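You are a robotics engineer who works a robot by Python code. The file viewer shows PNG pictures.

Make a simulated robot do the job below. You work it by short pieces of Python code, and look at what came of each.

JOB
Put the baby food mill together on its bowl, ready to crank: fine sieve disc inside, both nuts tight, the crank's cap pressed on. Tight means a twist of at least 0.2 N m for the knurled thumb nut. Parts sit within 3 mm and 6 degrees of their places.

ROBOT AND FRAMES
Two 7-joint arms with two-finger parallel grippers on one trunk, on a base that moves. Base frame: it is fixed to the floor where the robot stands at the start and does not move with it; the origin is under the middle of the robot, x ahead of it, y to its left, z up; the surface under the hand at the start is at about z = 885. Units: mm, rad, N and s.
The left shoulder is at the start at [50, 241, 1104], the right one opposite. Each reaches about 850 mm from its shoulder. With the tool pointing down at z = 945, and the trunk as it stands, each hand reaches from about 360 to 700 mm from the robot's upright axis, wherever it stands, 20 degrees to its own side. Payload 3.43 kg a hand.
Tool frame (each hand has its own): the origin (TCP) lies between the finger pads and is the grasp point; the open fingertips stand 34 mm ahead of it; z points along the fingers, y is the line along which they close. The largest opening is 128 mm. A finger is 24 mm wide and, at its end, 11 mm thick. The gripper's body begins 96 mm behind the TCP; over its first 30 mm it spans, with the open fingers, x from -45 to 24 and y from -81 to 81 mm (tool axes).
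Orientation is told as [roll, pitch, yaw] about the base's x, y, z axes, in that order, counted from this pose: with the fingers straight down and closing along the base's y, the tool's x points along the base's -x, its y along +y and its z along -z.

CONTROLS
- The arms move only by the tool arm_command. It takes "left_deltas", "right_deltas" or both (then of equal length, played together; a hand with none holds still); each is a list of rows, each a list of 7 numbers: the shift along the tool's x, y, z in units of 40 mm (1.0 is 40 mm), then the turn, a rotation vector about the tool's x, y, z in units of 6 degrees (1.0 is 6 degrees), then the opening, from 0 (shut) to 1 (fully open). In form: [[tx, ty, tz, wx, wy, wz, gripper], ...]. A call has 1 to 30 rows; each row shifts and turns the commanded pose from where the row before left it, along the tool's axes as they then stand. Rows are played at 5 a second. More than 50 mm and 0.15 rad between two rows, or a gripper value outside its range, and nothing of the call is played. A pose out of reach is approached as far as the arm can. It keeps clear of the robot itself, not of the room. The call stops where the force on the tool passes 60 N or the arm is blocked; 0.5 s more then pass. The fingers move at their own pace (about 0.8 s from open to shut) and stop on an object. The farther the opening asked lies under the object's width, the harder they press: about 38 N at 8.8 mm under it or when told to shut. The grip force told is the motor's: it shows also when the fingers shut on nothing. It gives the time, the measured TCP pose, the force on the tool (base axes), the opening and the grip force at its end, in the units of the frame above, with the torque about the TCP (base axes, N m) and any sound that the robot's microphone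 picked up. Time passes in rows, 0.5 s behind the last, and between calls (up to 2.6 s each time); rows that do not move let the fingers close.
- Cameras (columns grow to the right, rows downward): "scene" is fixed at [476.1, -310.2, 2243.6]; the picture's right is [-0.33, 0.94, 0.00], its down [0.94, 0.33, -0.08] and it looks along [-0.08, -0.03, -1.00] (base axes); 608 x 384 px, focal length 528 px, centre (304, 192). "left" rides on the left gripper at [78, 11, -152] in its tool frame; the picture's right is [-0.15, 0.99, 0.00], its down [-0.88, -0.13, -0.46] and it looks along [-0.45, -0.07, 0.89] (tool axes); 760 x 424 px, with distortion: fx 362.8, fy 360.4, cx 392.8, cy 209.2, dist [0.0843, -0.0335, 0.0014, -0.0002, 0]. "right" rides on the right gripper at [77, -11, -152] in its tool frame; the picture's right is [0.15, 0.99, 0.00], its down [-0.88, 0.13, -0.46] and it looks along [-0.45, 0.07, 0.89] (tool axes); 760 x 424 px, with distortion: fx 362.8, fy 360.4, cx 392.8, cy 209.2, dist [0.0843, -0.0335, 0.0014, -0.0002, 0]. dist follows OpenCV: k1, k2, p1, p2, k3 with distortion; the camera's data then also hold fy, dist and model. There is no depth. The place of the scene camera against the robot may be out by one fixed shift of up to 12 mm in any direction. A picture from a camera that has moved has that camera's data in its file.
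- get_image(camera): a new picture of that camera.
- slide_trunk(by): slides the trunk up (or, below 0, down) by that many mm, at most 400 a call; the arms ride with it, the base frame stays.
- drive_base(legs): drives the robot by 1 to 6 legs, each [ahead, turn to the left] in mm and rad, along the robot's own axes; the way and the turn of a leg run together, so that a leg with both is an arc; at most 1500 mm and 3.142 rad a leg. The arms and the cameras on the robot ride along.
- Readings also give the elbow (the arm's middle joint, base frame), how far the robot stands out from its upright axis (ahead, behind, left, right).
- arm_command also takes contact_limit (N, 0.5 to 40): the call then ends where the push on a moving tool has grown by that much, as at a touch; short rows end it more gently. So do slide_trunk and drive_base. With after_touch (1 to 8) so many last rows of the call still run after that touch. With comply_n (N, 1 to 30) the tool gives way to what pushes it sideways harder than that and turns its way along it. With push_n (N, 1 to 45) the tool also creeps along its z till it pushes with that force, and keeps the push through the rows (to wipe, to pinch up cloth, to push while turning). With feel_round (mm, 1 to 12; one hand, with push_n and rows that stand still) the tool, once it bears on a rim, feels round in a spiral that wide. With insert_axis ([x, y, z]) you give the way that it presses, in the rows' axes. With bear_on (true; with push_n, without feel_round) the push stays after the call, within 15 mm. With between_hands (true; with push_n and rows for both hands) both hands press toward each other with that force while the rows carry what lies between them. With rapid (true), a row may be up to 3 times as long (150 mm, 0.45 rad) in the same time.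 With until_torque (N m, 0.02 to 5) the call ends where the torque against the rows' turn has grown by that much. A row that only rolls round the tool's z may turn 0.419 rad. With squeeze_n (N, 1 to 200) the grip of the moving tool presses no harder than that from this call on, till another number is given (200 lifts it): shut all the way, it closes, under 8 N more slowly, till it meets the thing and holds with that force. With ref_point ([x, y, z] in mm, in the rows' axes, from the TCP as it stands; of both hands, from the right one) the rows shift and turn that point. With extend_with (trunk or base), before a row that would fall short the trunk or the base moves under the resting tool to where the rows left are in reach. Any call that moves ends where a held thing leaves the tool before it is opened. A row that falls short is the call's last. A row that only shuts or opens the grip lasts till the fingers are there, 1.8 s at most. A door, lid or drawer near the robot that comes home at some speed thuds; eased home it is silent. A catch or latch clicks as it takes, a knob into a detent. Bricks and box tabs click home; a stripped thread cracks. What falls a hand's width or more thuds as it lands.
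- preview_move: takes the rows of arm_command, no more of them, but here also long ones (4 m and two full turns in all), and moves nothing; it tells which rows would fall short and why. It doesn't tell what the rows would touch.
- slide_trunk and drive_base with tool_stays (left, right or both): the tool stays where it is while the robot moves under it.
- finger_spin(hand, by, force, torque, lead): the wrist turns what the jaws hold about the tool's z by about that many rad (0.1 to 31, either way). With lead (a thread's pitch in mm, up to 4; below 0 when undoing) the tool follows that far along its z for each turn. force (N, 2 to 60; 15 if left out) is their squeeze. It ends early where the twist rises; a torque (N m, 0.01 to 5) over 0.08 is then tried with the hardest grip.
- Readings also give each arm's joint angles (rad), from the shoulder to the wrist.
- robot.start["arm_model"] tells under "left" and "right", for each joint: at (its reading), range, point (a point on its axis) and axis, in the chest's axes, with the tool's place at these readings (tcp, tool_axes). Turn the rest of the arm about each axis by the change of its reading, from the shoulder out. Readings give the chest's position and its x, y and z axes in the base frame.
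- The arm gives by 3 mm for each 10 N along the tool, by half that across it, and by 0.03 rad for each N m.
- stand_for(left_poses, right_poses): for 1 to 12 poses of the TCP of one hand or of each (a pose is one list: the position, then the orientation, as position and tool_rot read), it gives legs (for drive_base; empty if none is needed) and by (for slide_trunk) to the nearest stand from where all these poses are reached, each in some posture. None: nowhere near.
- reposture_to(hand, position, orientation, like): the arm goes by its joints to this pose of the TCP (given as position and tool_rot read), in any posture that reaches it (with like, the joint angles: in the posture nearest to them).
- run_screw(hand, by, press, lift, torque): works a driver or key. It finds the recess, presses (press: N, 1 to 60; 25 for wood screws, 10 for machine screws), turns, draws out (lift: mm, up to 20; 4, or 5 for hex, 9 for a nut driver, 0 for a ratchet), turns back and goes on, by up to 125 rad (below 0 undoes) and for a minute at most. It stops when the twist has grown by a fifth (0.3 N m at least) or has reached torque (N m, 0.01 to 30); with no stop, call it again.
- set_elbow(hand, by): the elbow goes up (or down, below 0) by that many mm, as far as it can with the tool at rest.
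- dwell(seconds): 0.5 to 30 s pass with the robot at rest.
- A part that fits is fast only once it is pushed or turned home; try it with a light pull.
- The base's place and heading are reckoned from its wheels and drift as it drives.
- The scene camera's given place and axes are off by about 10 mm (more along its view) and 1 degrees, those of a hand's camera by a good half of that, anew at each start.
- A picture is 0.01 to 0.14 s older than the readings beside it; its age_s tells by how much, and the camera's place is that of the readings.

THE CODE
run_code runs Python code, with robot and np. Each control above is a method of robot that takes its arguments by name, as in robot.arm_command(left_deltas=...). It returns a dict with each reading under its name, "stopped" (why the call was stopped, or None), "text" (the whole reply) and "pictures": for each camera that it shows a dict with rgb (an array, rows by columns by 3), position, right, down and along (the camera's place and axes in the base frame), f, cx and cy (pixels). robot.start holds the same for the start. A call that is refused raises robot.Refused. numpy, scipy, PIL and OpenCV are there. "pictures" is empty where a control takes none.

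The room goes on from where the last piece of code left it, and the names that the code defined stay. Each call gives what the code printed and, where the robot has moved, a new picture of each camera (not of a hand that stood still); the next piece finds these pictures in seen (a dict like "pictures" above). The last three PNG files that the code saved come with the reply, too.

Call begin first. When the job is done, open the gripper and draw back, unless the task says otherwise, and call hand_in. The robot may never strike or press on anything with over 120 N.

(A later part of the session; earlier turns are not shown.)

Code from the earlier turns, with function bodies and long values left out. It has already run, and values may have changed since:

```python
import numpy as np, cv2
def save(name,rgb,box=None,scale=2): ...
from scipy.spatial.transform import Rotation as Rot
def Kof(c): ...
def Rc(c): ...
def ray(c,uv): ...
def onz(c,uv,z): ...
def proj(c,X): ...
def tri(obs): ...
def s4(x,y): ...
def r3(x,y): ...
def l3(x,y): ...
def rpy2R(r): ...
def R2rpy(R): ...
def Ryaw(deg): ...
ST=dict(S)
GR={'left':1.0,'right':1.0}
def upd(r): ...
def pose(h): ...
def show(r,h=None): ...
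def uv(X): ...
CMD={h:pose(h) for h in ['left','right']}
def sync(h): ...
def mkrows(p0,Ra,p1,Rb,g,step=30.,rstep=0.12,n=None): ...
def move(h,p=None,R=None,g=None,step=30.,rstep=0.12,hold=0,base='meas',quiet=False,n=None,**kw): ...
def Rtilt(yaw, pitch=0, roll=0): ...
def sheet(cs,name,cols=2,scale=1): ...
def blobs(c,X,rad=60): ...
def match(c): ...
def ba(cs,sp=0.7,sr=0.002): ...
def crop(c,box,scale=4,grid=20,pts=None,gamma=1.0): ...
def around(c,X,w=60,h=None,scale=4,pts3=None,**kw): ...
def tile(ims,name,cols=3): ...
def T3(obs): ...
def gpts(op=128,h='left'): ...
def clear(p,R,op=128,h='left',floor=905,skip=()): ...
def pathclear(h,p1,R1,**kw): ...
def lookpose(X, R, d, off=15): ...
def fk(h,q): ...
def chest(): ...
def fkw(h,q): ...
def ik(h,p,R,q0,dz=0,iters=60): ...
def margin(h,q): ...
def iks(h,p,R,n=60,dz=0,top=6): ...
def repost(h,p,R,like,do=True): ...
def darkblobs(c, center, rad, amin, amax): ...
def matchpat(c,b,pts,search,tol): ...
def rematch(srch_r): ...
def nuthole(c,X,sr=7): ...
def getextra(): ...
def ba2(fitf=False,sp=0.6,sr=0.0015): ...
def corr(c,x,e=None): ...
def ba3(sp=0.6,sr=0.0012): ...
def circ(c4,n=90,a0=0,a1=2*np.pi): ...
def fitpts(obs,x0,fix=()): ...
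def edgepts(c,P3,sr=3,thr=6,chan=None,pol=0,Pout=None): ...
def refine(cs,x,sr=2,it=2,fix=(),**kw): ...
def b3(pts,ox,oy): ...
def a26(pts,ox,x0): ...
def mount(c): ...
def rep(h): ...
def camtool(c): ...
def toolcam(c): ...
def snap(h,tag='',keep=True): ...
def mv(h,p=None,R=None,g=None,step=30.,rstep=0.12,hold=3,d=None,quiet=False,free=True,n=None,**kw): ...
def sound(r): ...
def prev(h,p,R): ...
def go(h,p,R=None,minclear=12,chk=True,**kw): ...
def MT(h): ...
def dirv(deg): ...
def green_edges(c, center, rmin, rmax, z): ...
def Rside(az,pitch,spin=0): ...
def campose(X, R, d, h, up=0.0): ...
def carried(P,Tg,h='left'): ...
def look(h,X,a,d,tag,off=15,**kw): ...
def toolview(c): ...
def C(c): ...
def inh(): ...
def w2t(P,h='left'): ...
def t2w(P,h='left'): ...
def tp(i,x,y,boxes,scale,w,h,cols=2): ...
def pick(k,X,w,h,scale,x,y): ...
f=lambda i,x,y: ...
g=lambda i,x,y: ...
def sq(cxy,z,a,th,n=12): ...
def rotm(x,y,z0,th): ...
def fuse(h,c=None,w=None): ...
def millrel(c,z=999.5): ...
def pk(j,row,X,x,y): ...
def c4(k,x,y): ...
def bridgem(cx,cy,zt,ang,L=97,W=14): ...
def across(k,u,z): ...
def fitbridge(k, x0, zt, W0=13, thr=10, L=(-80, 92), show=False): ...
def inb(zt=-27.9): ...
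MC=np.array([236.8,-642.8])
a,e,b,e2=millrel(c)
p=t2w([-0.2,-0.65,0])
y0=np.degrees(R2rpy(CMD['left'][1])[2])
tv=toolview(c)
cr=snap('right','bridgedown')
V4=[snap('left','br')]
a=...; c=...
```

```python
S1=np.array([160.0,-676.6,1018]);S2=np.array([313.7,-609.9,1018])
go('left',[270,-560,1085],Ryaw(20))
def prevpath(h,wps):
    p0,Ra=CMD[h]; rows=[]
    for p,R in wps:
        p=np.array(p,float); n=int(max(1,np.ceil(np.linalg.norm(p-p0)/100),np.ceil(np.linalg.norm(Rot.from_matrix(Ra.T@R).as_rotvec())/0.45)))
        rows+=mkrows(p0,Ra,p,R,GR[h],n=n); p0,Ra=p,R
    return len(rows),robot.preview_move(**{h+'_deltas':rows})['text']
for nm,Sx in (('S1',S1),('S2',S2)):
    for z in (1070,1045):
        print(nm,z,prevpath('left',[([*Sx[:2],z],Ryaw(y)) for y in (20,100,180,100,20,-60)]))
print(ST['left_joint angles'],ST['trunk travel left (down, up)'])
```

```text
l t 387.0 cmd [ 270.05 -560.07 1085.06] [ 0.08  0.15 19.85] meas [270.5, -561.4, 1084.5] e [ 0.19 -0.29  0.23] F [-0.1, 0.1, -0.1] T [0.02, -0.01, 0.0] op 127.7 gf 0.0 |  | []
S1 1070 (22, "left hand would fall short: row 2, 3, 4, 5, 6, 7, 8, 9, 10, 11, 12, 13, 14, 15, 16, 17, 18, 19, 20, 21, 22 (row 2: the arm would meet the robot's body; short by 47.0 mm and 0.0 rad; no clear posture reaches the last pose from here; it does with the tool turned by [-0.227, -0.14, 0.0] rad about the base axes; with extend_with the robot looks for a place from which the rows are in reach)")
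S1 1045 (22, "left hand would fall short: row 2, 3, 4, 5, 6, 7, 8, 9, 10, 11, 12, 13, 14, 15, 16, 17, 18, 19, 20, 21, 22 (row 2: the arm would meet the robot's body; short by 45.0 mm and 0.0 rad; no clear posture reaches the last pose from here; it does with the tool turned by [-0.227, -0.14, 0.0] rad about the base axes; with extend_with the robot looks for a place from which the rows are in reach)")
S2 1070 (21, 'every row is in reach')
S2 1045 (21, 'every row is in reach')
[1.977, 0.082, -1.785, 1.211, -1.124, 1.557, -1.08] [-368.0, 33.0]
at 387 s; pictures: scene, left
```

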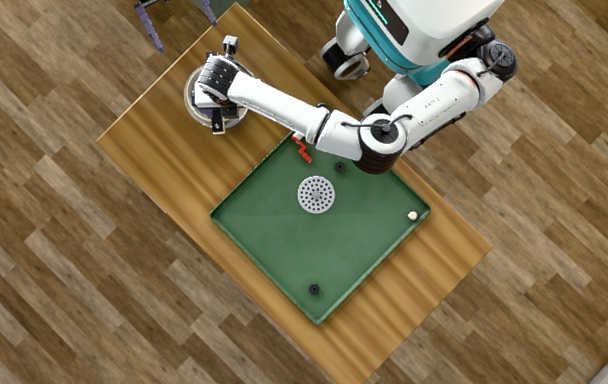

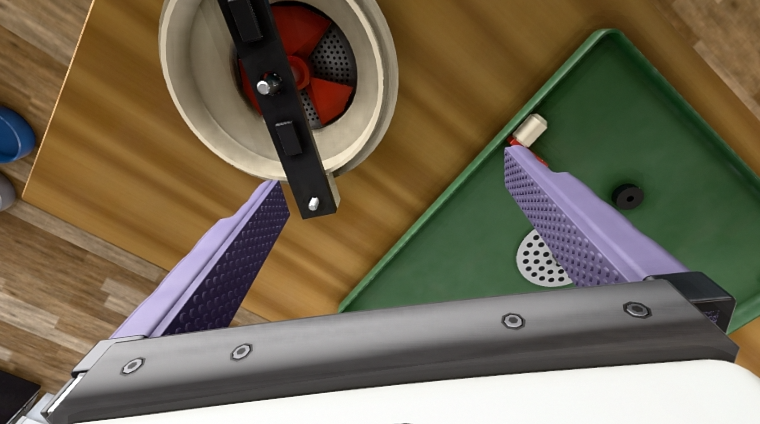

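```python
NB=np.array([613.55,-273.35,902.6])
go('left',[420,-420,1085],Ryaw(20),g=45/128)
go('left',[*NB[:2],990],Ryaw(20))
mv('left',[*NB[:2],945],Ryaw(20),step=10)
def nutfit(k,x0,show=None):
    # k: view (world or tool); returns centre from the dark hole at the given height
    u=nuthole(k,x0,4)
    return None if u is None else onz(C(k),u,x0[2])
upd(robot.dwell(seconds=0.5)); c=snap('left','nutpre'); tv=toolview(c)
zt=NB[2]-CMD['left'][0][2]; x=nutfit(tv,[0,0,zt]); print(x,nutfit(c,NB))
tile([around(tv,[0,0,zt],50,40,10,pts3=[circ([*x,12.2],60),circ([*x,3],20)],gamma=0.55)],'a.png',1)
```

```text
l t 389.1 cmd [ 420.16 -419.85 1084.92] [-0.12  0.06 19.99] meas [420.6, -419.7, 1084.1] e [ 0.38  0.37 -0.2 ] F [0.7, 0.5, 0.3] T [-0.04, 0.03, 0.01] op 44.8 gf 0.0 |  | []
l t 391.6 cmd [ 613.05 -272.4   988.67] [-0.16 -0.06 20.03] meas [612.9, -271.6, 987.8] e [-0.94  1.8  -2.52] F [0.5, 0.5, 0.5] T [0.0, -0.01, 0.02] op 44.8 gf 0.0 |  | []
l t 394.3 cmd [ 613.23 -273.46  945.26] [ 0.16 -0.1  19.98] meas [612.8, -274.6, 946.8] e [-0.87 -0.29  0.7 ] F [0.2, 0.2, -0.2] T [0.02, 0.01, -0.02] op 44.8 gf 0.0 |  | []
[ -0.45   0.29 -42.66] [ 612.07 -272.81  902.6 ]
at 396 s; pictures: scene, left, a.png
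```

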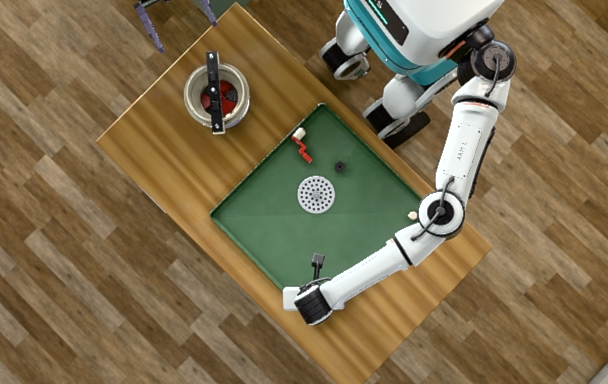

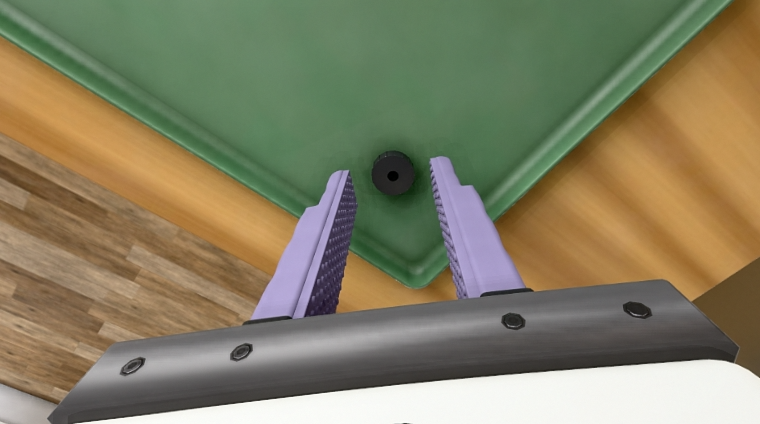

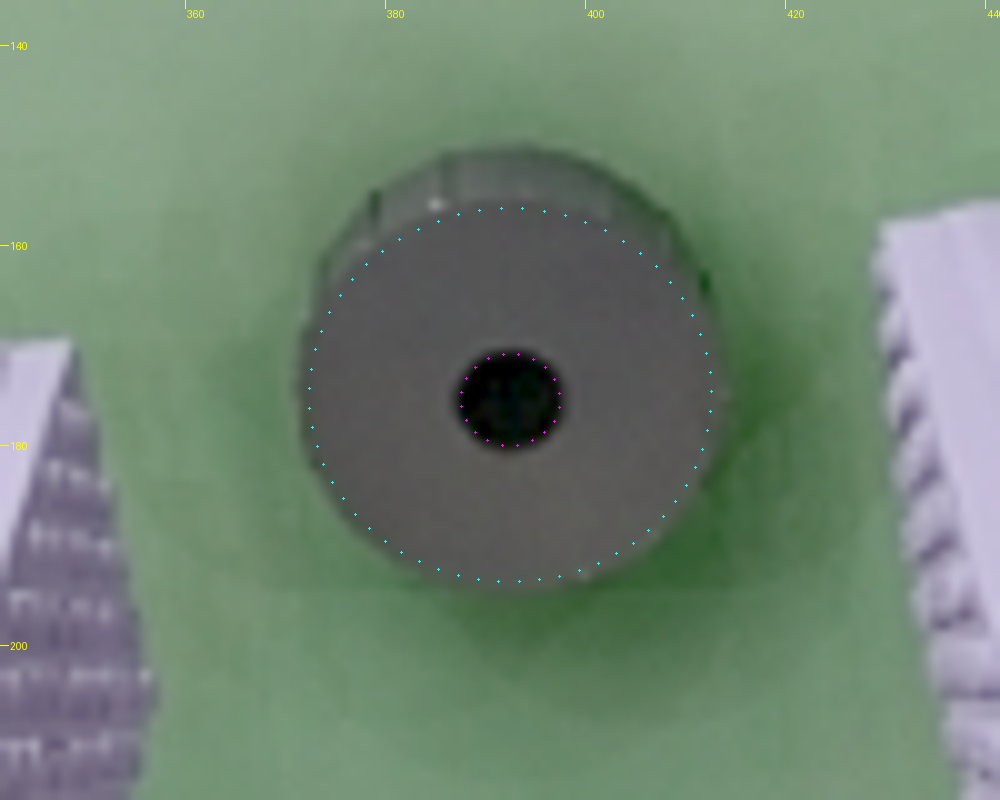

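```python
p=t2w([x[0],x[1],0])
mv('left',[p[0],p[1],945],Ryaw(110),g=36/128,free=False)
r=mv('left',[p[0],p[1],920],step=1.5,contact_limit=3,free=False)
ztouch=CMD['left'][0][2]
mv('left',d=[0,0,2.0],free=False)
mv('left',g=0,hold=7,free=False)
mv('left',g=36/128,hold=5,free=False)
mv('left',R=Ryaw(20),free=False)
mv('left',g=0,hold=7,free=False)
def inn(zt=-22.3):
    c=snap('left','t',keep=False); tv=toolview(c); x=nutfit(tv,[0,0,zt]); print('   nut in hand',x,ST['left_opening']); return c,x
inn()
for d in ([0,0,4],[0,0,10],[0,0,15]):
    r=mv('left',d=d,hold=3,step=5); c,xn=inn()
    if r['stopped']: break
tile([around(toolview(c),[0,0,-22],50,40,10,pts3=[circ([0,0,-22.3,13],60),circ([0,0,-22.3,3],20)],gamma=0.55)],'a.png',1)
```

```text
l t 399.3 cmd [ 612.72 -273.34  945.  ] [  0.   0. 110.] meas [614.4, -274.2, 946.7] e None F [0.7, -0.5, -0.3] T [0.01, 0.0, 0.0] op 35.9 gf 0.1 |  | []
l t 403.5 cmd [ 612.72 -273.34  922.7 ] [  0.   0. 110.] meas [613.3, -273.1, 922.7] e None F [0.2, 0.1, -0.4] T [-0.01, 0.01, -0.01] op 35.9 gf 0.0 | stopped in row 18 (left hand): the force on the tool changed by as much as was asked; the  | []
l t 404.3 cmd [ 612.72 -273.34  924.7 ] [  0.   0. 110.] meas [613.7, -273.3, 925.8] e None F [0.8, 1.2, 0.5] T [-0.02, -0.04, -0.03] op 35.9 gf 0.1 |  | []
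l t 406.5 cmd [ 612.72 -273.34  924.7 ] [  0.   0. 110.] meas [613.7, -273.3, 925.8] e None F [0.1, 0.9, -0.4] T [-0.01, 0.0, 0.0] op 24.0 gf 38.6 |  | []
l t 408.3 cmd [ 612.72 -273.34  924.7 ] [  0.   0. 110.] meas [613.7, -273.3, 925.8] e None F [0.5, 0.4, -0.7] T [-0.03, 0.01, 0.0] op 36.1 gf 0.0 |  | []
l t 411.9 cmd [ 612.72 -273.34  924.7 ] [ 0.  0. 20.] meas [613.9, -273.0, 925.6] e None F [0.1, -0.4, -0.8] T [0.0, -0.02, -0.01] op 36.1 gf 0.1 |  | []
l t 414.1 cmd [ 612.72 -273.34  924.7 ] [ 0.  0. 20.] meas [613.8, -272.9, 925.5] e None F [0.1, -0.1, -0.2] T [0.0, -0.01, -0.02] op 23.9 gf 37.5 |  | []
   nut in hand [  0.32  -0.19 -22.3 ] 23.9
l t 415.0 cmd [ 613.44 -273.4   928.75] [-0.14  0.04 20.08] meas [613.5, -273.7, 928.3] e [ 1.28 -0.11  0.09] F [-0.3, 0.2, -0.8] T [-0.05, -0.01, 0.02] op 23.9 gf 38.1 |  | []
   nut in hand [  0.39  -0.21 -22.3 ] 23.9
l t 416.1 cmd [ 613.53 -273.12  938.52] [-0.18  0.05 20.12] meas [613.3, -273.6, 938.8] e [ 0.24  0.75 -0.63] F [-0.2, 0.3, -0.1] T [-0.01, 0.02, -0.02] op 23.9 gf 37.8 |  | []
   nut in hand [  0.55  -0.23 -22.3 ] 23.9
l t 417.4 cmd [ 613.61 -273.23  953.54] [-0.2   0.05 20.13] meas [613.5, -273.3, 954.1] e [ 0.28 -0.36  0.08] F [0.3, -0.3, -0.5] T [0.01, -0.01, -0.01] op 23.9 gf 38.2 |  | []
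   nut in hand [  0.68  -0.26 -22.3 ] 23.9
at 417 s; pictures: scene, left, a.png
```

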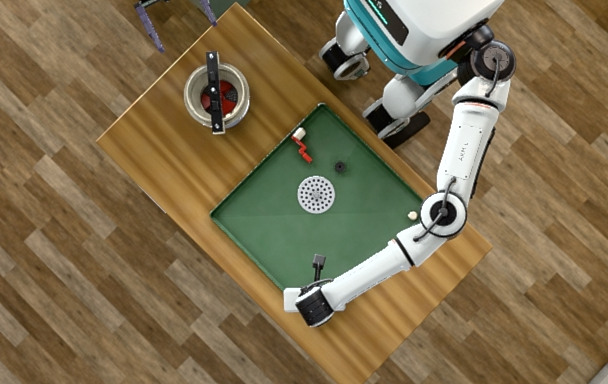

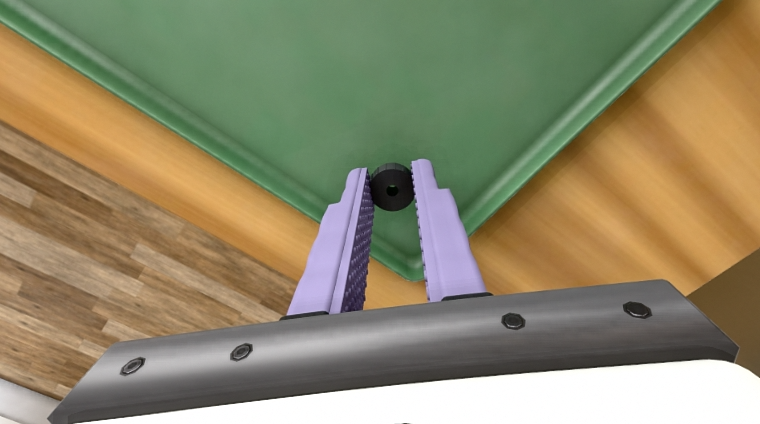

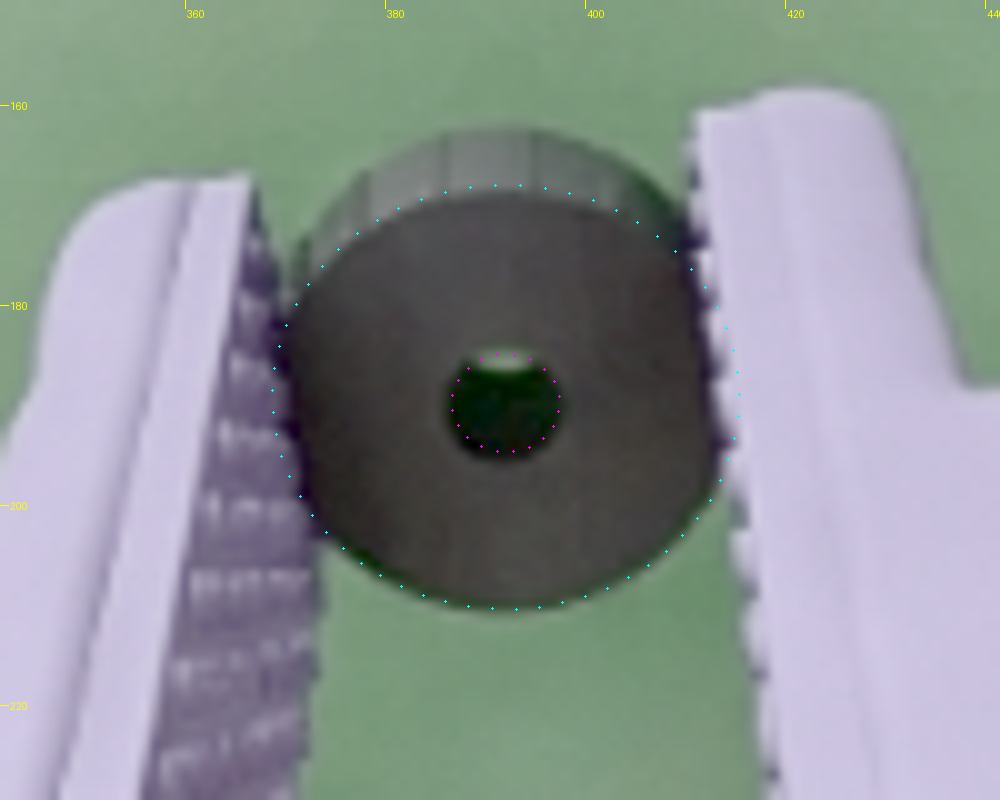

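```python
mv('left',[600,-290,1000],step=15)
go('left',[450,-470,1075],Ryaw(100),step=20,chk=False)
YS=180
p=S2+25*dirv(YS); go('left',[p[0],p[1],1075],Ryaw(YS),step=15,chk=False)
mv('left',[p[0],p[1],1064],Ryaw(YS),step=5)
upd(robot.dwell(seconds=0.5)); c=snap('left','nutover'); tv=toolview(c); st=w2t(S2); print(st,ST['left_joint angles'])
tile([around(tv,st,30,25,14,pts3=[circ([*st,2],20),circ([*(st-[0,0,11]),3],20)],gamma=0.7,grid=5)],'a.png',1)
```

```text
l t 418.9 cmd [ 600.05 -289.89 1000.1 ] [-0.2   0.07 20.14] meas [600.5, -289.2, 1000.5] e [0.2  0.43 0.4 ] F [-0.1, 0.2, 0.4] T [0.0, -0.02, 0.01] op 23.9 gf 37.8 |  | []
l t 422.2 cmd [ 451.18 -469.48 1074.63] [ 0.02 -0.05 99.96] meas [453.0, -468.8, 1074.5] e [ 2.52  1.11 -0.78] F [-0.1, 0.3, 0.2] T [-0.02, 0.02, 0.0] op 23.9 gf 38.0 |  | []
l t 426.9 cmd [ 289.18 -610.15 1074.47] [ -0.16  -0.03 179.96] meas [287.5, -609.4, 1074.5] e [ 0.98 -0.5  -1.08] F [-0.8, 0.2, -0.1] T [0.02, -0.05, 0.0] op 23.9 gf 38.0 |  | []
l t 428.2 cmd [ 288.6  -609.77 1063.81] [ -0.19  -0.04 179.9 ] meas [287.7, -609.7, 1063.0] e [-0.3   0.37 -0.57] F [0.5, -0.3, 0.5] T [0.0, -0.03, -0.03] op 23.9 gf 38.2 |  | []
[-25.13   0.24 -45.79] [1.979, -0.141, -2.009, 0.85, -0.942, 1.508, 1.51]
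at 429 s; pictures: scene, left, a.png
```

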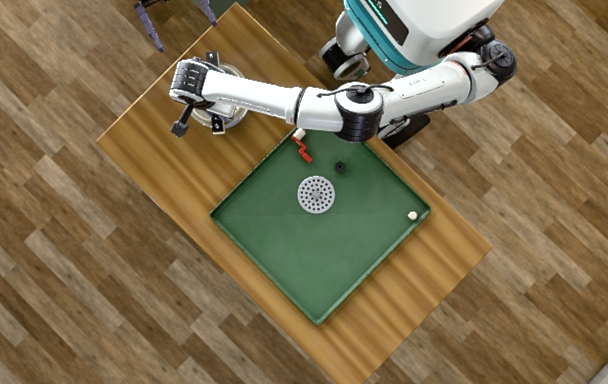

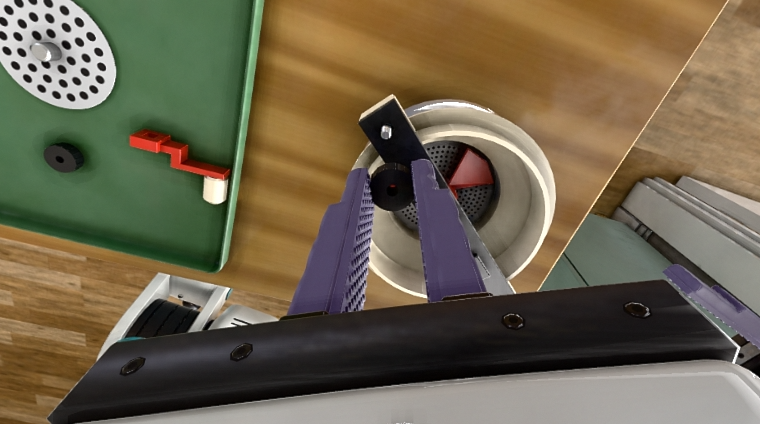

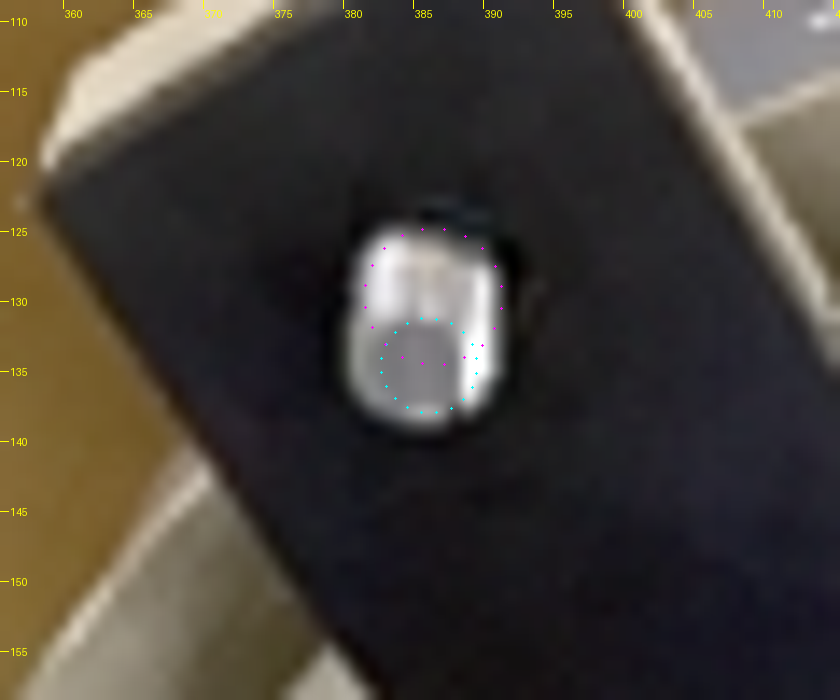

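```python
st=onz(tv,(385.3,134.5),st[2]); print(st)
p=t2w([st[0]-0.3,st[1]+0.2,0])
mv('left',[p[0],p[1],1060],Ryaw(YS),step=6,free=False)
upd(robot.dwell(seconds=0.5)); c0=snap('left','nutover'); cr0=snap('right','nutover')
r=mv('left',[p[0],p[1],1040],step=0.8,contact_limit=3,free=False)
upd(robot.dwell(seconds=1)); show(ST,'left'); c=snap('left','nutdown'); cr=snap('right','nutdown'); print(camtool(c)[0])
tile([around(toolview(k),[0,0,-28],40,35,7,gamma=0.55) for k in (c0,c)]+[around(k,S2,40,35,7,gamma=0.7) for k in (cr0,cr)],'a.png',2)
```

```text
[-25.28  -0.25 -45.79]
l t 430.4 cmd [ 314.18 -609.76 1060.  ] [  0.   0. 180.] meas [312.7, -610.5, 1058.1] e None F [0.1, 0.2, -1.0] T [0.01, 0.01, 0.02] op 23.9 gf 38.5 |  | []
l t 435.2 cmd [ 314.18 -609.76 1047.2 ] [  0.   0. 180.] meas [312.3, -609.7, 1047.2] e None F [-0.6, -1.6, 0.4] T [0.08, -0.03, 0.06] op 23.8 gf 38.0 | stopped in row 19 (left hand): the force on the tool changed by as much as was asked; the  | []
left t 436.2 p [312.3, -609.7, 1047.2] rpy [ -0.1   0.2 179.9] F [-1.7, -1.2, 0.9] T [0.04, -0.02, -0.01] op 23.8 gf 37.9 stop: None
[ 315.03 -611.42 1047.85]
at 436 s; pictures: scene, left, a.png
```

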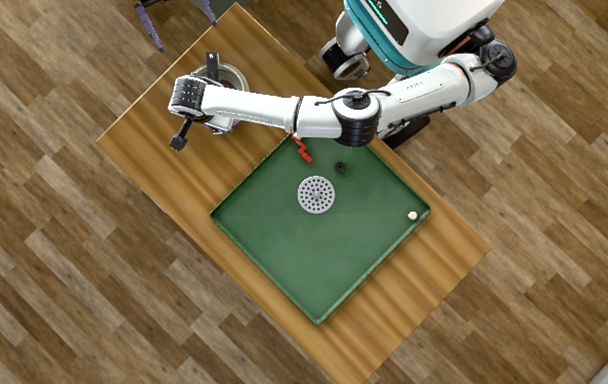

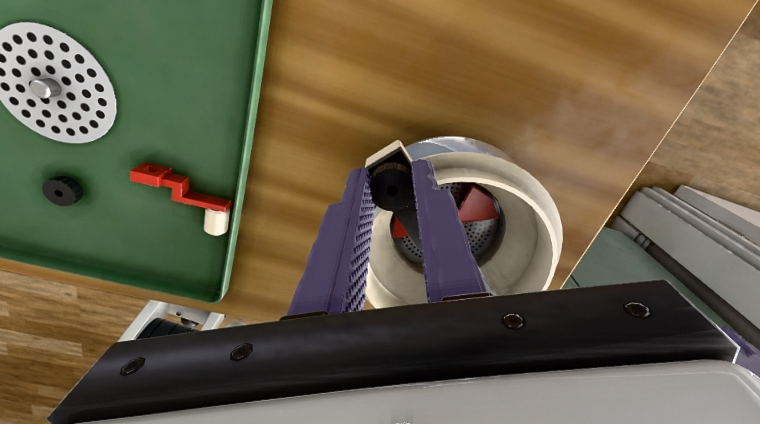

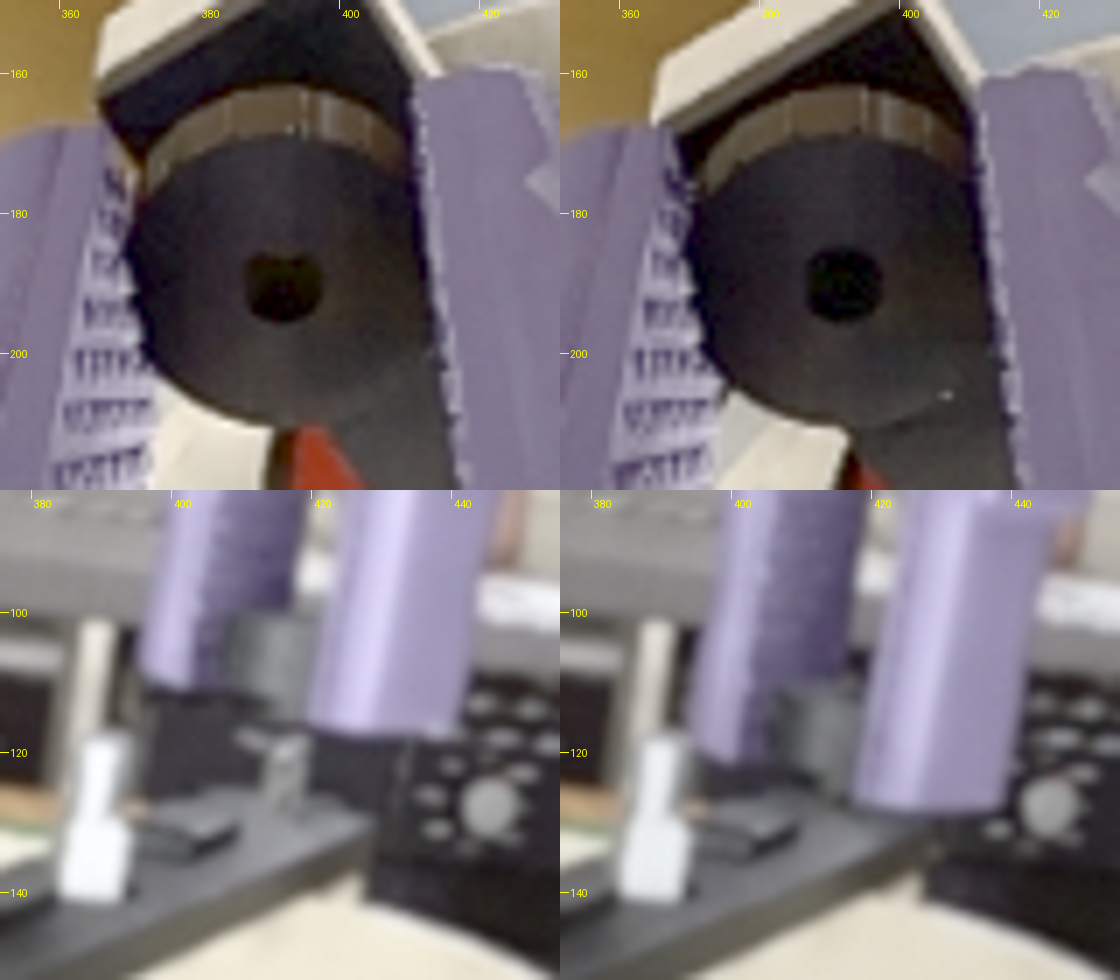

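```python
def turn(h,deg,per=12,lead=0,hold=0,**kw):
    n=int(np.ceil(abs(deg)/per)); a=deg/n
    rows=[[0,0,lead*a/360/40,0,0,a/6,GR[h]]]*n+[[0,0,0,0,0,0,GR[h]]]*hold
    r=upd(robot.arm_command(**{h+'_deltas':rows},**kw))
    pm,Rm=pose(h); p0=CMD[h][0]
    CMD[h]=(np.array([p0[0],p0[1],pm[2]]),Rm)
    print(h[0],'t',r['t'],'p',r[h+'_position'],'rpy',np.degrees(r[h+'_tool_rot']),'F',r[h+'_wrist_force'],'T',r[h+'_torque'],'op',r[h+'_opening'],'|',r['stopped'],sound(r))
    return r
for i in range(3):
    r=turn('left',70,per=10,push_n=3,until_torque=0.12,hold=3)
    if r['stopped']: break
print(r['text'])
cr=snap('right','nutturn')
tile([around(k,S2,40,35,7,gamma=0.7) for k in (cr,)],'a.png',1)
```

```text
l t 438.4 p [312.5, -609.3, 1047.0] rpy [  0.     0.4  110.01] F [0.0, -1.2, 3.3] T [0.0, 0.01, 0.0] op 23.8 | None []
l t 440.6 p [314.0, -609.8, 1046.7] rpy [ 0.    0.29 39.76] F [1.4, -1.3, 2.3] T [0.01, 0.02, 0.02] op 23.8 | None []
l t 442.8 p [313.9, -610.2, 1046.5] rpy [ -0.11  -0.06 -30.02] F [2.8, 0.4, 3.6] T [-0.03, -0.01, 0.04] op 23.8 | None []
t: 442.8
left_position: [313.9, -610.2, 1046.5]
left_tool_rot: [-0.002, -0.001, -0.524]
left_wrist_force: [2.8, 0.4, 3.6]
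left_mean force: [2.18, 0.28, 2.22]
left_torque: [-0.03, -0.01, 0.04]
left_opening: 23.8
left_gripper_force: 37.9
left_joint angles: [1.798, -0.089, -1.702, 0.794, -1.306, 1.62, -2.155]
left_elbow: [275.6, -313.5, 1263.1]
right_position: [111.9, -766.7, 1016.1]
right_tool_rot: [3.126, 1.484, 0.768]
right_wrist_force: [0.0, 0.4, -0.1]
right_mean force: [-0.12, 0.16, -0.05]
right_torque: [0.01, 0.01, 0.0]
right_opening: 128.0
right_gripper_force: 0.1
right_joint angles: [1.45, 1.098, -2.103, 1.244, 0.394, 1.415, -2.22]
right_elbow: [-258.2, -791.2, 1167.7]
left joints allow a turn about the tool's z of: [0.873, -5.236]
trunk travel left (down, up): [-367.0, 34.0]
robot x, y, heading: [-120.7, -260.1, -0.641]
stands out: [604.0, 280.0, 296.0, 573.0]
chest position: [-120.7, -259.9, 1195.4]
chest axes: [[0.8042, -0.5944, 0.0], [0.5944, 0.8042, -0.0002], [0.0001, 0.0001, 1.0]]
at 443 s; pictures: scene, left, a.png
```

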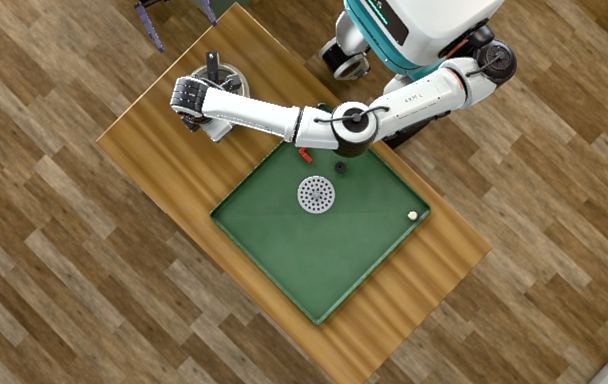

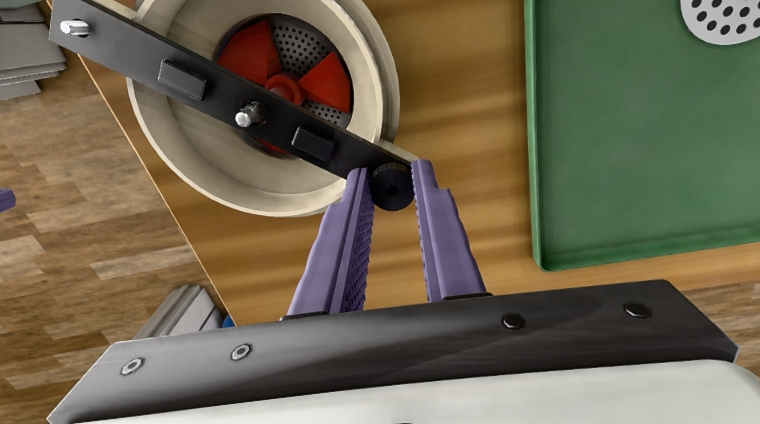

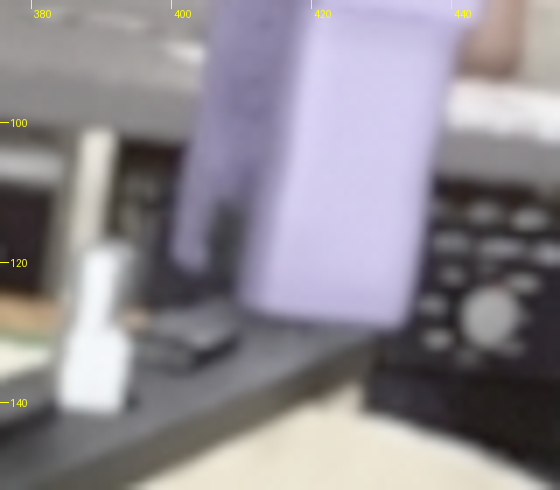

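```python
def mf(h,s=1.0):
    r=upd(robot.dwell(seconds=s)); return np.array(r.get(h+'_mean force',r[h+'_wrist_force']))
def rewind(h,yaw,dp=(0,0,0)):
    mv(h,g=36/128,hold=4,free=False,quiet=True)
    p0,Ra=CMD[h]; y0=np.degrees(R2rpy(Ra)[2]); dy=(yaw-y0)%360
    if dy>300: dy-=360
    n=int(np.ceil(abs(dy)/20))
    upd(robot.arm_command(**{h+'_deltas':[[0,0,0,0,0,-dy/n/6,GR[h]]]*n}))
    CMD[h]=(p0,Ra@Rot.from_euler('z',-dy,degrees=True).as_matrix())
    mv(h,p0+np.array(dp),Ryaw(yaw),hold=3,free=False,quiet=True)
    c=snap(h,'t',keep=False); x=nutfit(toolview(c),[0,0,-22.3]); print('  nut seen at',x,'tcp',camtool(c)[0])
    return c,x
c,x=rewind('left',180)
mv('left',g=0,hold=6,free=False); print(mf('left'))
r=turn('left',210,per=10,lead=1,until_torque=0.1,hold=3); print(mf('left'))
```

```text
nut seen at [  0.89   0.2  -22.3 ] tcp [ 314.62 -609.24 1043.57]
l t 449.9 cmd [ 314.18 -609.76 1046.5 ] [  0.   0. 180.] meas [312.0, -608.8, 1045.7] e None F [0.8, 0.3, 0.2] T [-0.01, 0.02, 0.01] op 24.8 gf 37.7 |  | []
[ 0.23 -0.54 -0.03]
l t 456.2 p [312.2, -609.0, 1045.6] rpy [  0.17  -0.06 -29.85] F [0.3, -0.3, -1.0] T [0.02, -0.07, -0.07] op 24.8 | None []
[ 0.27  0.   -0.07]
at 457 s; pictures: scene
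```

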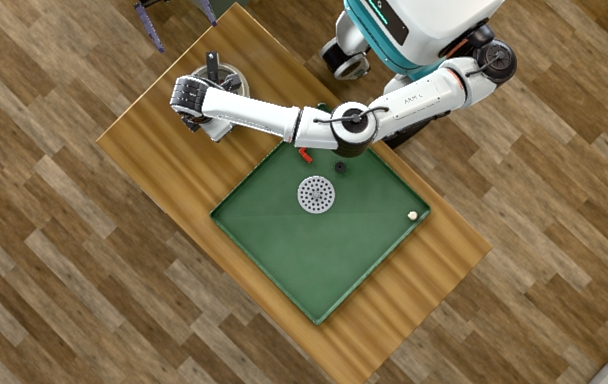

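```python
tot=420
for i in range(7):
    c,x=rewind('left',180,dp=(0,0,0.8 if i==0 else 0))
    mv('left',g=0,hold=6,free=False,quiet=True)
    r=turn('left',210,per=10,lead=1,until_torque=0.1,hold=3); F=mf('left'); print('  F',F,'T',ST['left_torque'])
    tot+=180-np.degrees(r['left_tool_rot'][2]); print('  total',tot)
    if r['stopped']: break
cr=snap('right','nutturn'); c=snap('left','nutturn')
tile([around(k,S2,40,35,7,gamma=0.7) for k in (cr,c)],'a.png',2)
```

```text
nut seen at [  0.9    0.14 -22.3 ] tcp [ 313.19 -609.13 1045.99]
l t 470.4 p [312.3, -609.4, 1047.1] rpy [ -0.06   0.   -29.85] F [-0.8, 0.2, 0.4] T [0.04, -0.04, -0.04] op 23.8 | None []
  F [-0.04 -0.08 -0.07] T [0.09, -0.04, 0.01]
  total 629.8511011263158
  nut seen at [  0.33   0.14 -22.3 ] tcp [ 314.39 -610.49 1047.85]
l t 483.4 p [312.9, -610.1, 1045.3] rpy [  0.11   0.06 -30.31] F [1.2, 0.3, 0.6] T [-0.02, 0.02, -0.02] op 23.7 | None []
  F [ 1.58 -0.2   0.24] T [0.01, -0.01, -0.01]
  total 840.1605684887363
  nut seen at [  0.93   0.6  -22.3 ] tcp [ 315.33 -609.48 1046.69]
l t 496.9 p [312.5, -609.4, 1045.8] rpy [  0.06   0.23 -29.91] F [0.2, 0.4, -1.4] T [0.07, -0.02, -0.02] op 24.6 | None []
  F [ 0.67 -0.35  0.03] T [0.06, -0.03, 0.01]
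  total 1050.0689653945653
  nut seen at [ -1.05  -0.26 -22.3 ] tcp [ 314.6  -610.67 1045.27]
l t 509.7 p [313.8, -610.5, 1045.7] rpy [ -0.11  -0.17 -30.25] F [1.9, -0.2, -0.3] T [0.2, -0.05, 0.03] op 23.1 | None []
  F [ 2.83 -0.24  0.14] T [0.2, 0.01, 0.02]
  total 1260.3211369774729
  nut seen at [  0.5   -0.67 -22.3 ] tcp [ 313.31 -609.31 1045.  ]
l t 522.5 p [314.4, -609.4, 1046.1] rpy [ 0.11  0.11 21.2 ] F [0.7, 1.0, 0.7] T [0.06, 0.01, -0.07] op 24.6 | stopped in row 17 (left hand): the torque grew by the amount asked; the commanded pose is now the measured one []
  F [ 0.03  0.76 -0.17] T [0.13, 0.05, -0.04]
  total 1419.1216985576325
at 523 s; pictures: scene, left, a.png
```

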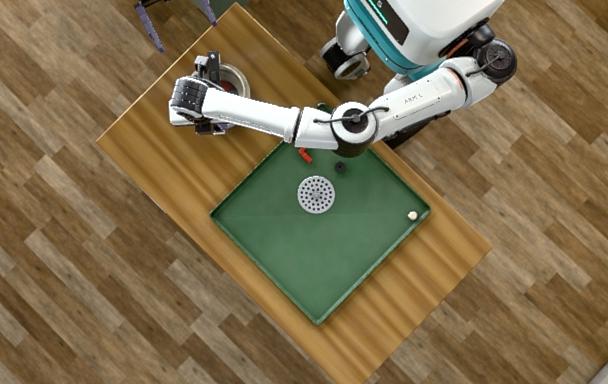

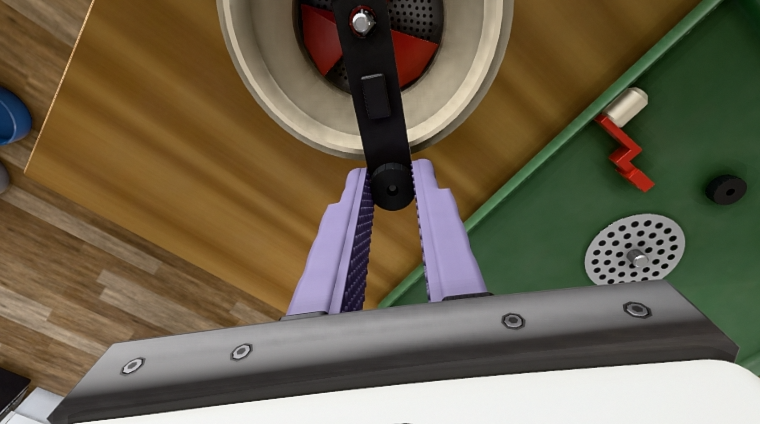

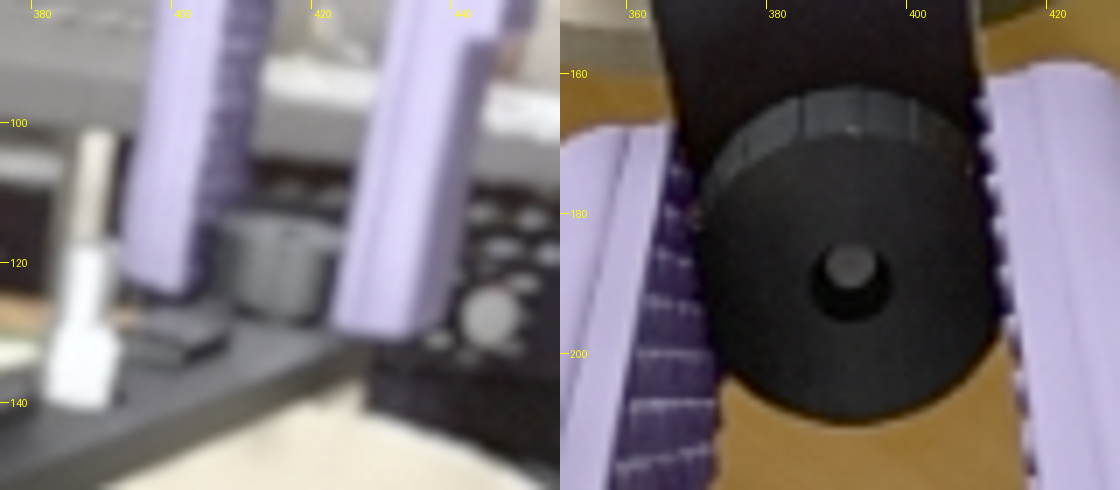

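```python
Rh=Rside(23.5,-90,180)
p=np.r_[MC,988]+165*dirv(203.5)
go('right',p,Rh,g=50/128,chk=False,step=12)
print(ST['right_joint angles'],ST['right_elbow'])
upd(robot.dwell(seconds=0.5)); cr=snap('right','ear')
def earm(mc,ang):
    u,v=dirv(ang),dirv(ang+90); o=np.r_[mc,0]+97*u
    cs=[o+13*v+[0,0,980],o-13*v+[0,0,980],o-13*v+[0,0,1007],o+13*v+[0,0,1007],o+13*v+[0,0,980]]
    return np.vstack([np.linspace(cs[i],cs[i+1],10,endpoint=False) for i in range(4)])
tile([around(cr,S1-[0,0,20],80,70,6,pts3=[earm(MC,203.5),[S1,[*MC,1026.3]]])],'a.png',1)
```

```text
r t 525.3 cmd [  85.29 -708.73  988.21] [-109.63   89.96   93.86] meas [84.6, -708.8, 988.1] e [-0.89 -0.62  0.98] F [0.1, 0.7, -0.2] T [-0.03, -0.04, 0.03] op 50.3 gf 0.1 |  | []
[1.368, 1.443, -2.086, 1.874, 0.552, 0.815, -2.585] [-362.1, -763.3, 1178.3]
at 526 s; pictures: scene, right, a.png
```

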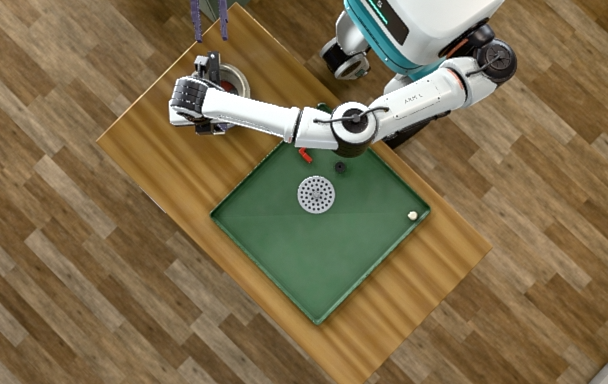

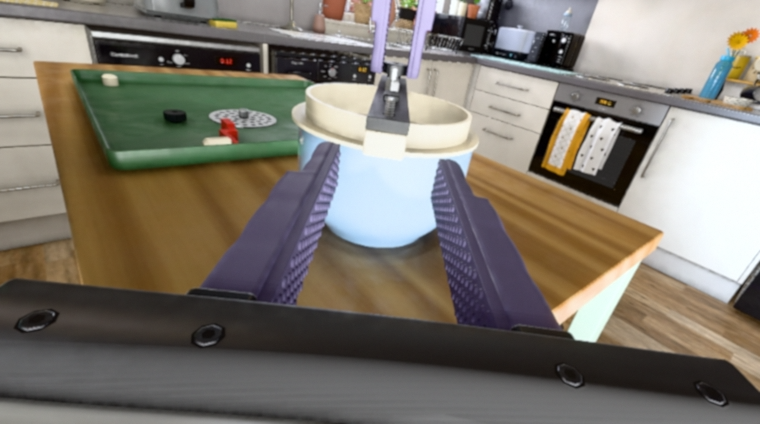

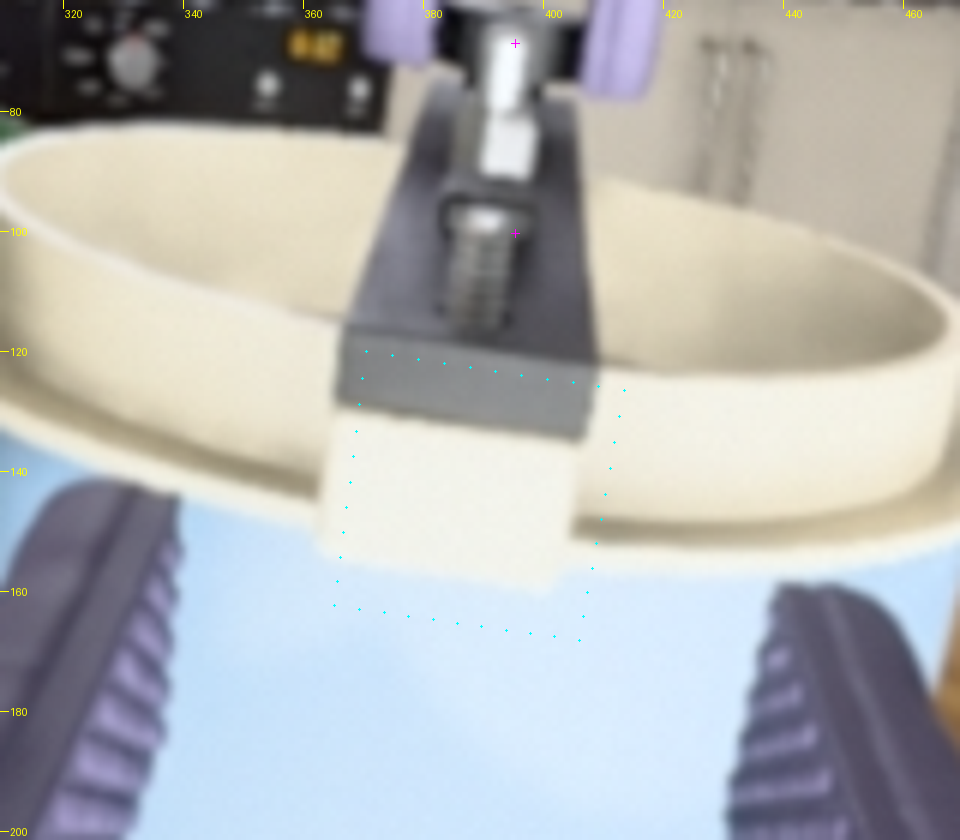

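```python
p=np.r_[MC,988]+2.3*dirv(113.5)
mv('right',p+145*dirv(203.5),Rh,g=40/128,step=6)
r=mv('right',p+119*dirv(203.5),Rh,step=2,contact_limit=3,free=False)
cr=snap('right','ear')
mv('right',g=0,hold=8,free=False)
print(mf('right'),ST['right_torque'],mf('left'),ST['left_torque'])
cr2=snap('right','ear')
tile([crop(k,(300,60,480,220),4) for k in (cr,cr2)],'a.png',2)
```

```text
r t 527.3 cmd [ 102.88 -698.5   987.84] [-143.96   89.97   59.56] meas [102.2, -697.6, 986.3] e [-0.17  0.02 -0.83] F [-0.4, -0.6, -0.5] T [0.02, 0.01, 0.04] op 40.2 gf 0.0 |  | []
code78:4: UserWarning: Gimbal lock detected. Setting third angle to zero since it is not possible to uniquely determine all angles.
  r=mv('right',p+119*dirv(203.5),Rh,step=2,contact_limit=3,free=False)
r t 530.9 cmd [ 126.75 -688.14  988.  ] [156.5  90.    0. ] meas [127.6, -686.1, 987.0] e None F [-0.2, -0.4, -0.2] T [-0.03, -0.03, 0.0] op 40.2 gf 0.0 |  | []
code78:6: UserWarning: Gimbal lock detected. Setting third angle to zero since it is not possible to uniquely determine all angles.
  mv('right',g=0,hold=8,free=False)
r t 533.3 cmd [ 126.75 -688.14  988.  ] [156.5  90.    0. ] meas [127.6, -686.4, 987.0] e None F [-0.3, 0.2, 1.2] T [0.03, 0.03, 0.01] op 25.4 gf 38.1 |  | []
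[-0.25  0.81  0.18] [-0.01, -0.02, -0.05] [ 0.31 -0.22  0.  ] [0.08, 0.01, 0.04]
at 535 s; pictures: scene, right, a.png
```

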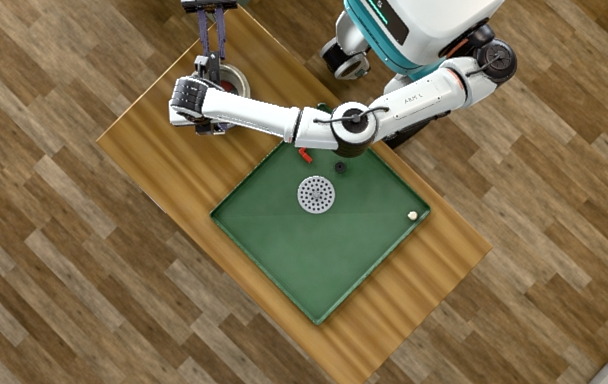

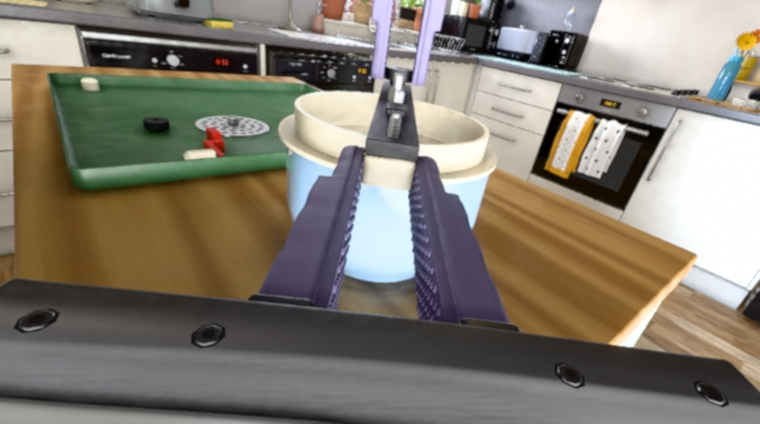

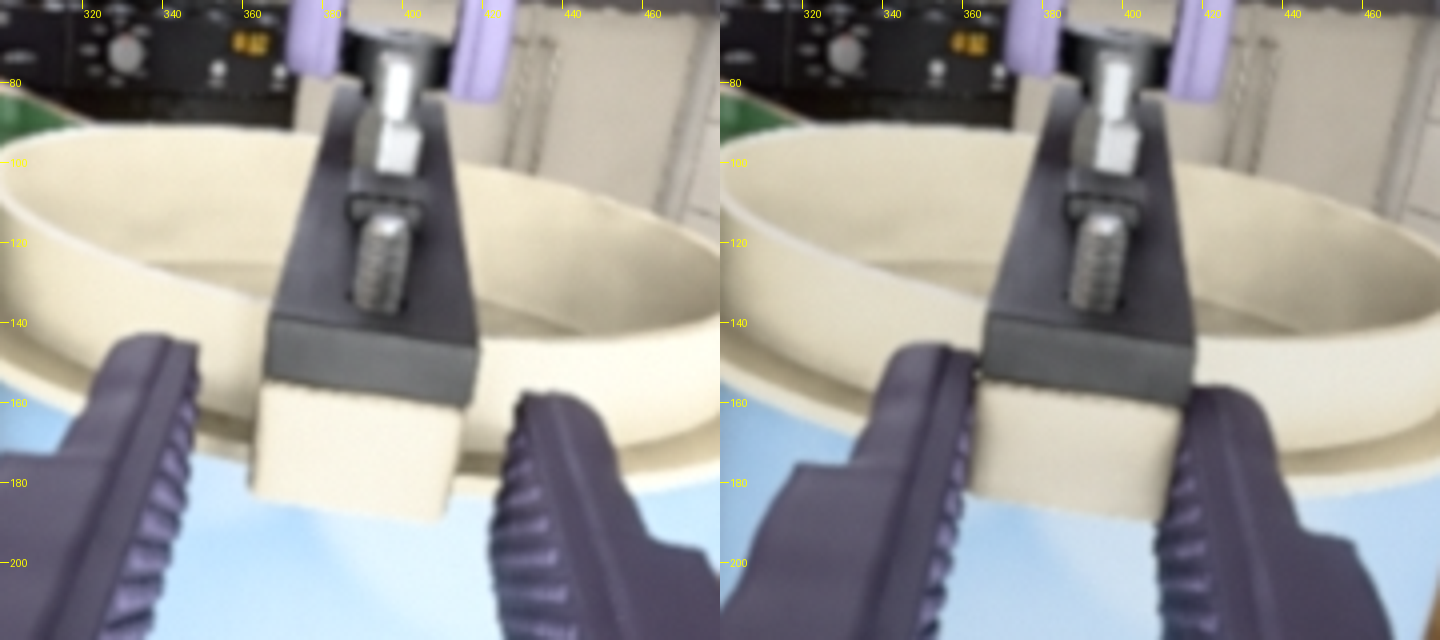

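```python
import warnings; warnings.filterwarnings('ignore')
def mt(h,n=6):
    T=[];F=[];To=[]; o='right' if h=='left' else 'left'
    for i in range(n):
        r=upd(robot.dwell(seconds=0.5)); T.append(r[h+'_torque']); F.append(r[h+'_wrist_force']); To.append(r[o+'_wrist_force'])
    return np.mean(T,0),np.mean(F,0),np.mean(To,0)
def tighten(h,target=0.3,stepdeg=4,nmax=12):
    for i in range(nmax):
        r=upd(robot.arm_command(**{h+'_deltas':[[0,0,0,0,0,stepdeg/12,GR[h]]]*2+[[0,0,0,0,0,0,GR[h]]]*2}))
        p0,Ra=CMD[h]; CMD[h]=(p0,Ra@Rot.from_euler('z',stepdeg,degrees=True).as_matrix())
        T,F,Fo=mt(h)
        print('yaw %.1f'%np.degrees(ST[h+'_tool_rot'][2]),'T',np.round(T,3),'Tz %.3f'%T[2],'F',F,'other',Fo,'op',ST[h+'_opening'],r['stopped'],sound(r))
        if abs(T[2])>=target or r['stopped']: break
print(mt('left'))
tighten('left',0.28,4,10)
```

```text
(array([ 0.06, -0.  ,  0.06]), array([-0.05, -0.08, -0.03]), array([-0.12,  0.52, -0.1 ]))
yaw 17.5 T [ 0.01 -0.02  0.06] Tz 0.060 F [-0.18 -0.15  0.07] other [-0.    0.03  0.02] op 24.6 None []
yaw 13.3 T [-0.   -0.03  0.05] Tz 0.048 F [ 0.02 -0.23 -0.33] other [-0.43 -0.08  0.02] op 24.6 None []
yaw 9.4 T [ 0.01 -0.    0.05] Tz 0.047 F [0.05 0.02 0.33] other [0.12 0.12 0.25] op 24.6 None []
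yaw 5.4 T [ 0.01 -0.    0.05] Tz 0.048 F [-0.65 -0.2   0.03] other [ 0.58  0.82 -0.18] op 24.6 None []
yaw 1.6 T [-0.   -0.    0.03] Tz 0.033 F [-0.6   0.07  0.23] other [ 0.47 -0.12  0.12] op 24.6 None []
yaw -2.7 T [0.02 0.   0.03] Tz 0.027 F [-0.55  0.07  0.07] other [ 0.62  0.23 -0.05] op 24.6 None []
yaw -6.5 T [-0.   -0.02  0.07] Tz 0.065 F [-0.2  -0.38  0.2 ] other [0.6  0.47 0.13] op 24.6 None []
yaw -10.8 T [ 0.   -0.01  0.06] Tz 0.055 F [ 1.35  0.67 -0.18] other [-1.1  -0.15  0.3 ] op 24.6 None []
yaw -14.6 T [0.02 0.   0.05] Tz 0.053 F [ 0.17  0.12 -0.12] other [-0.53 -0.15 -0.35] op 24.6 None []
yaw -18.7 T [ 0.02 -0.05  0.06] Tz 0.058 F [-0.38 -0.23 -0.33] other [ 0.17  0.33 -0.02] op 24.6 None []
at 578 s; pictures: scene, right, left
```

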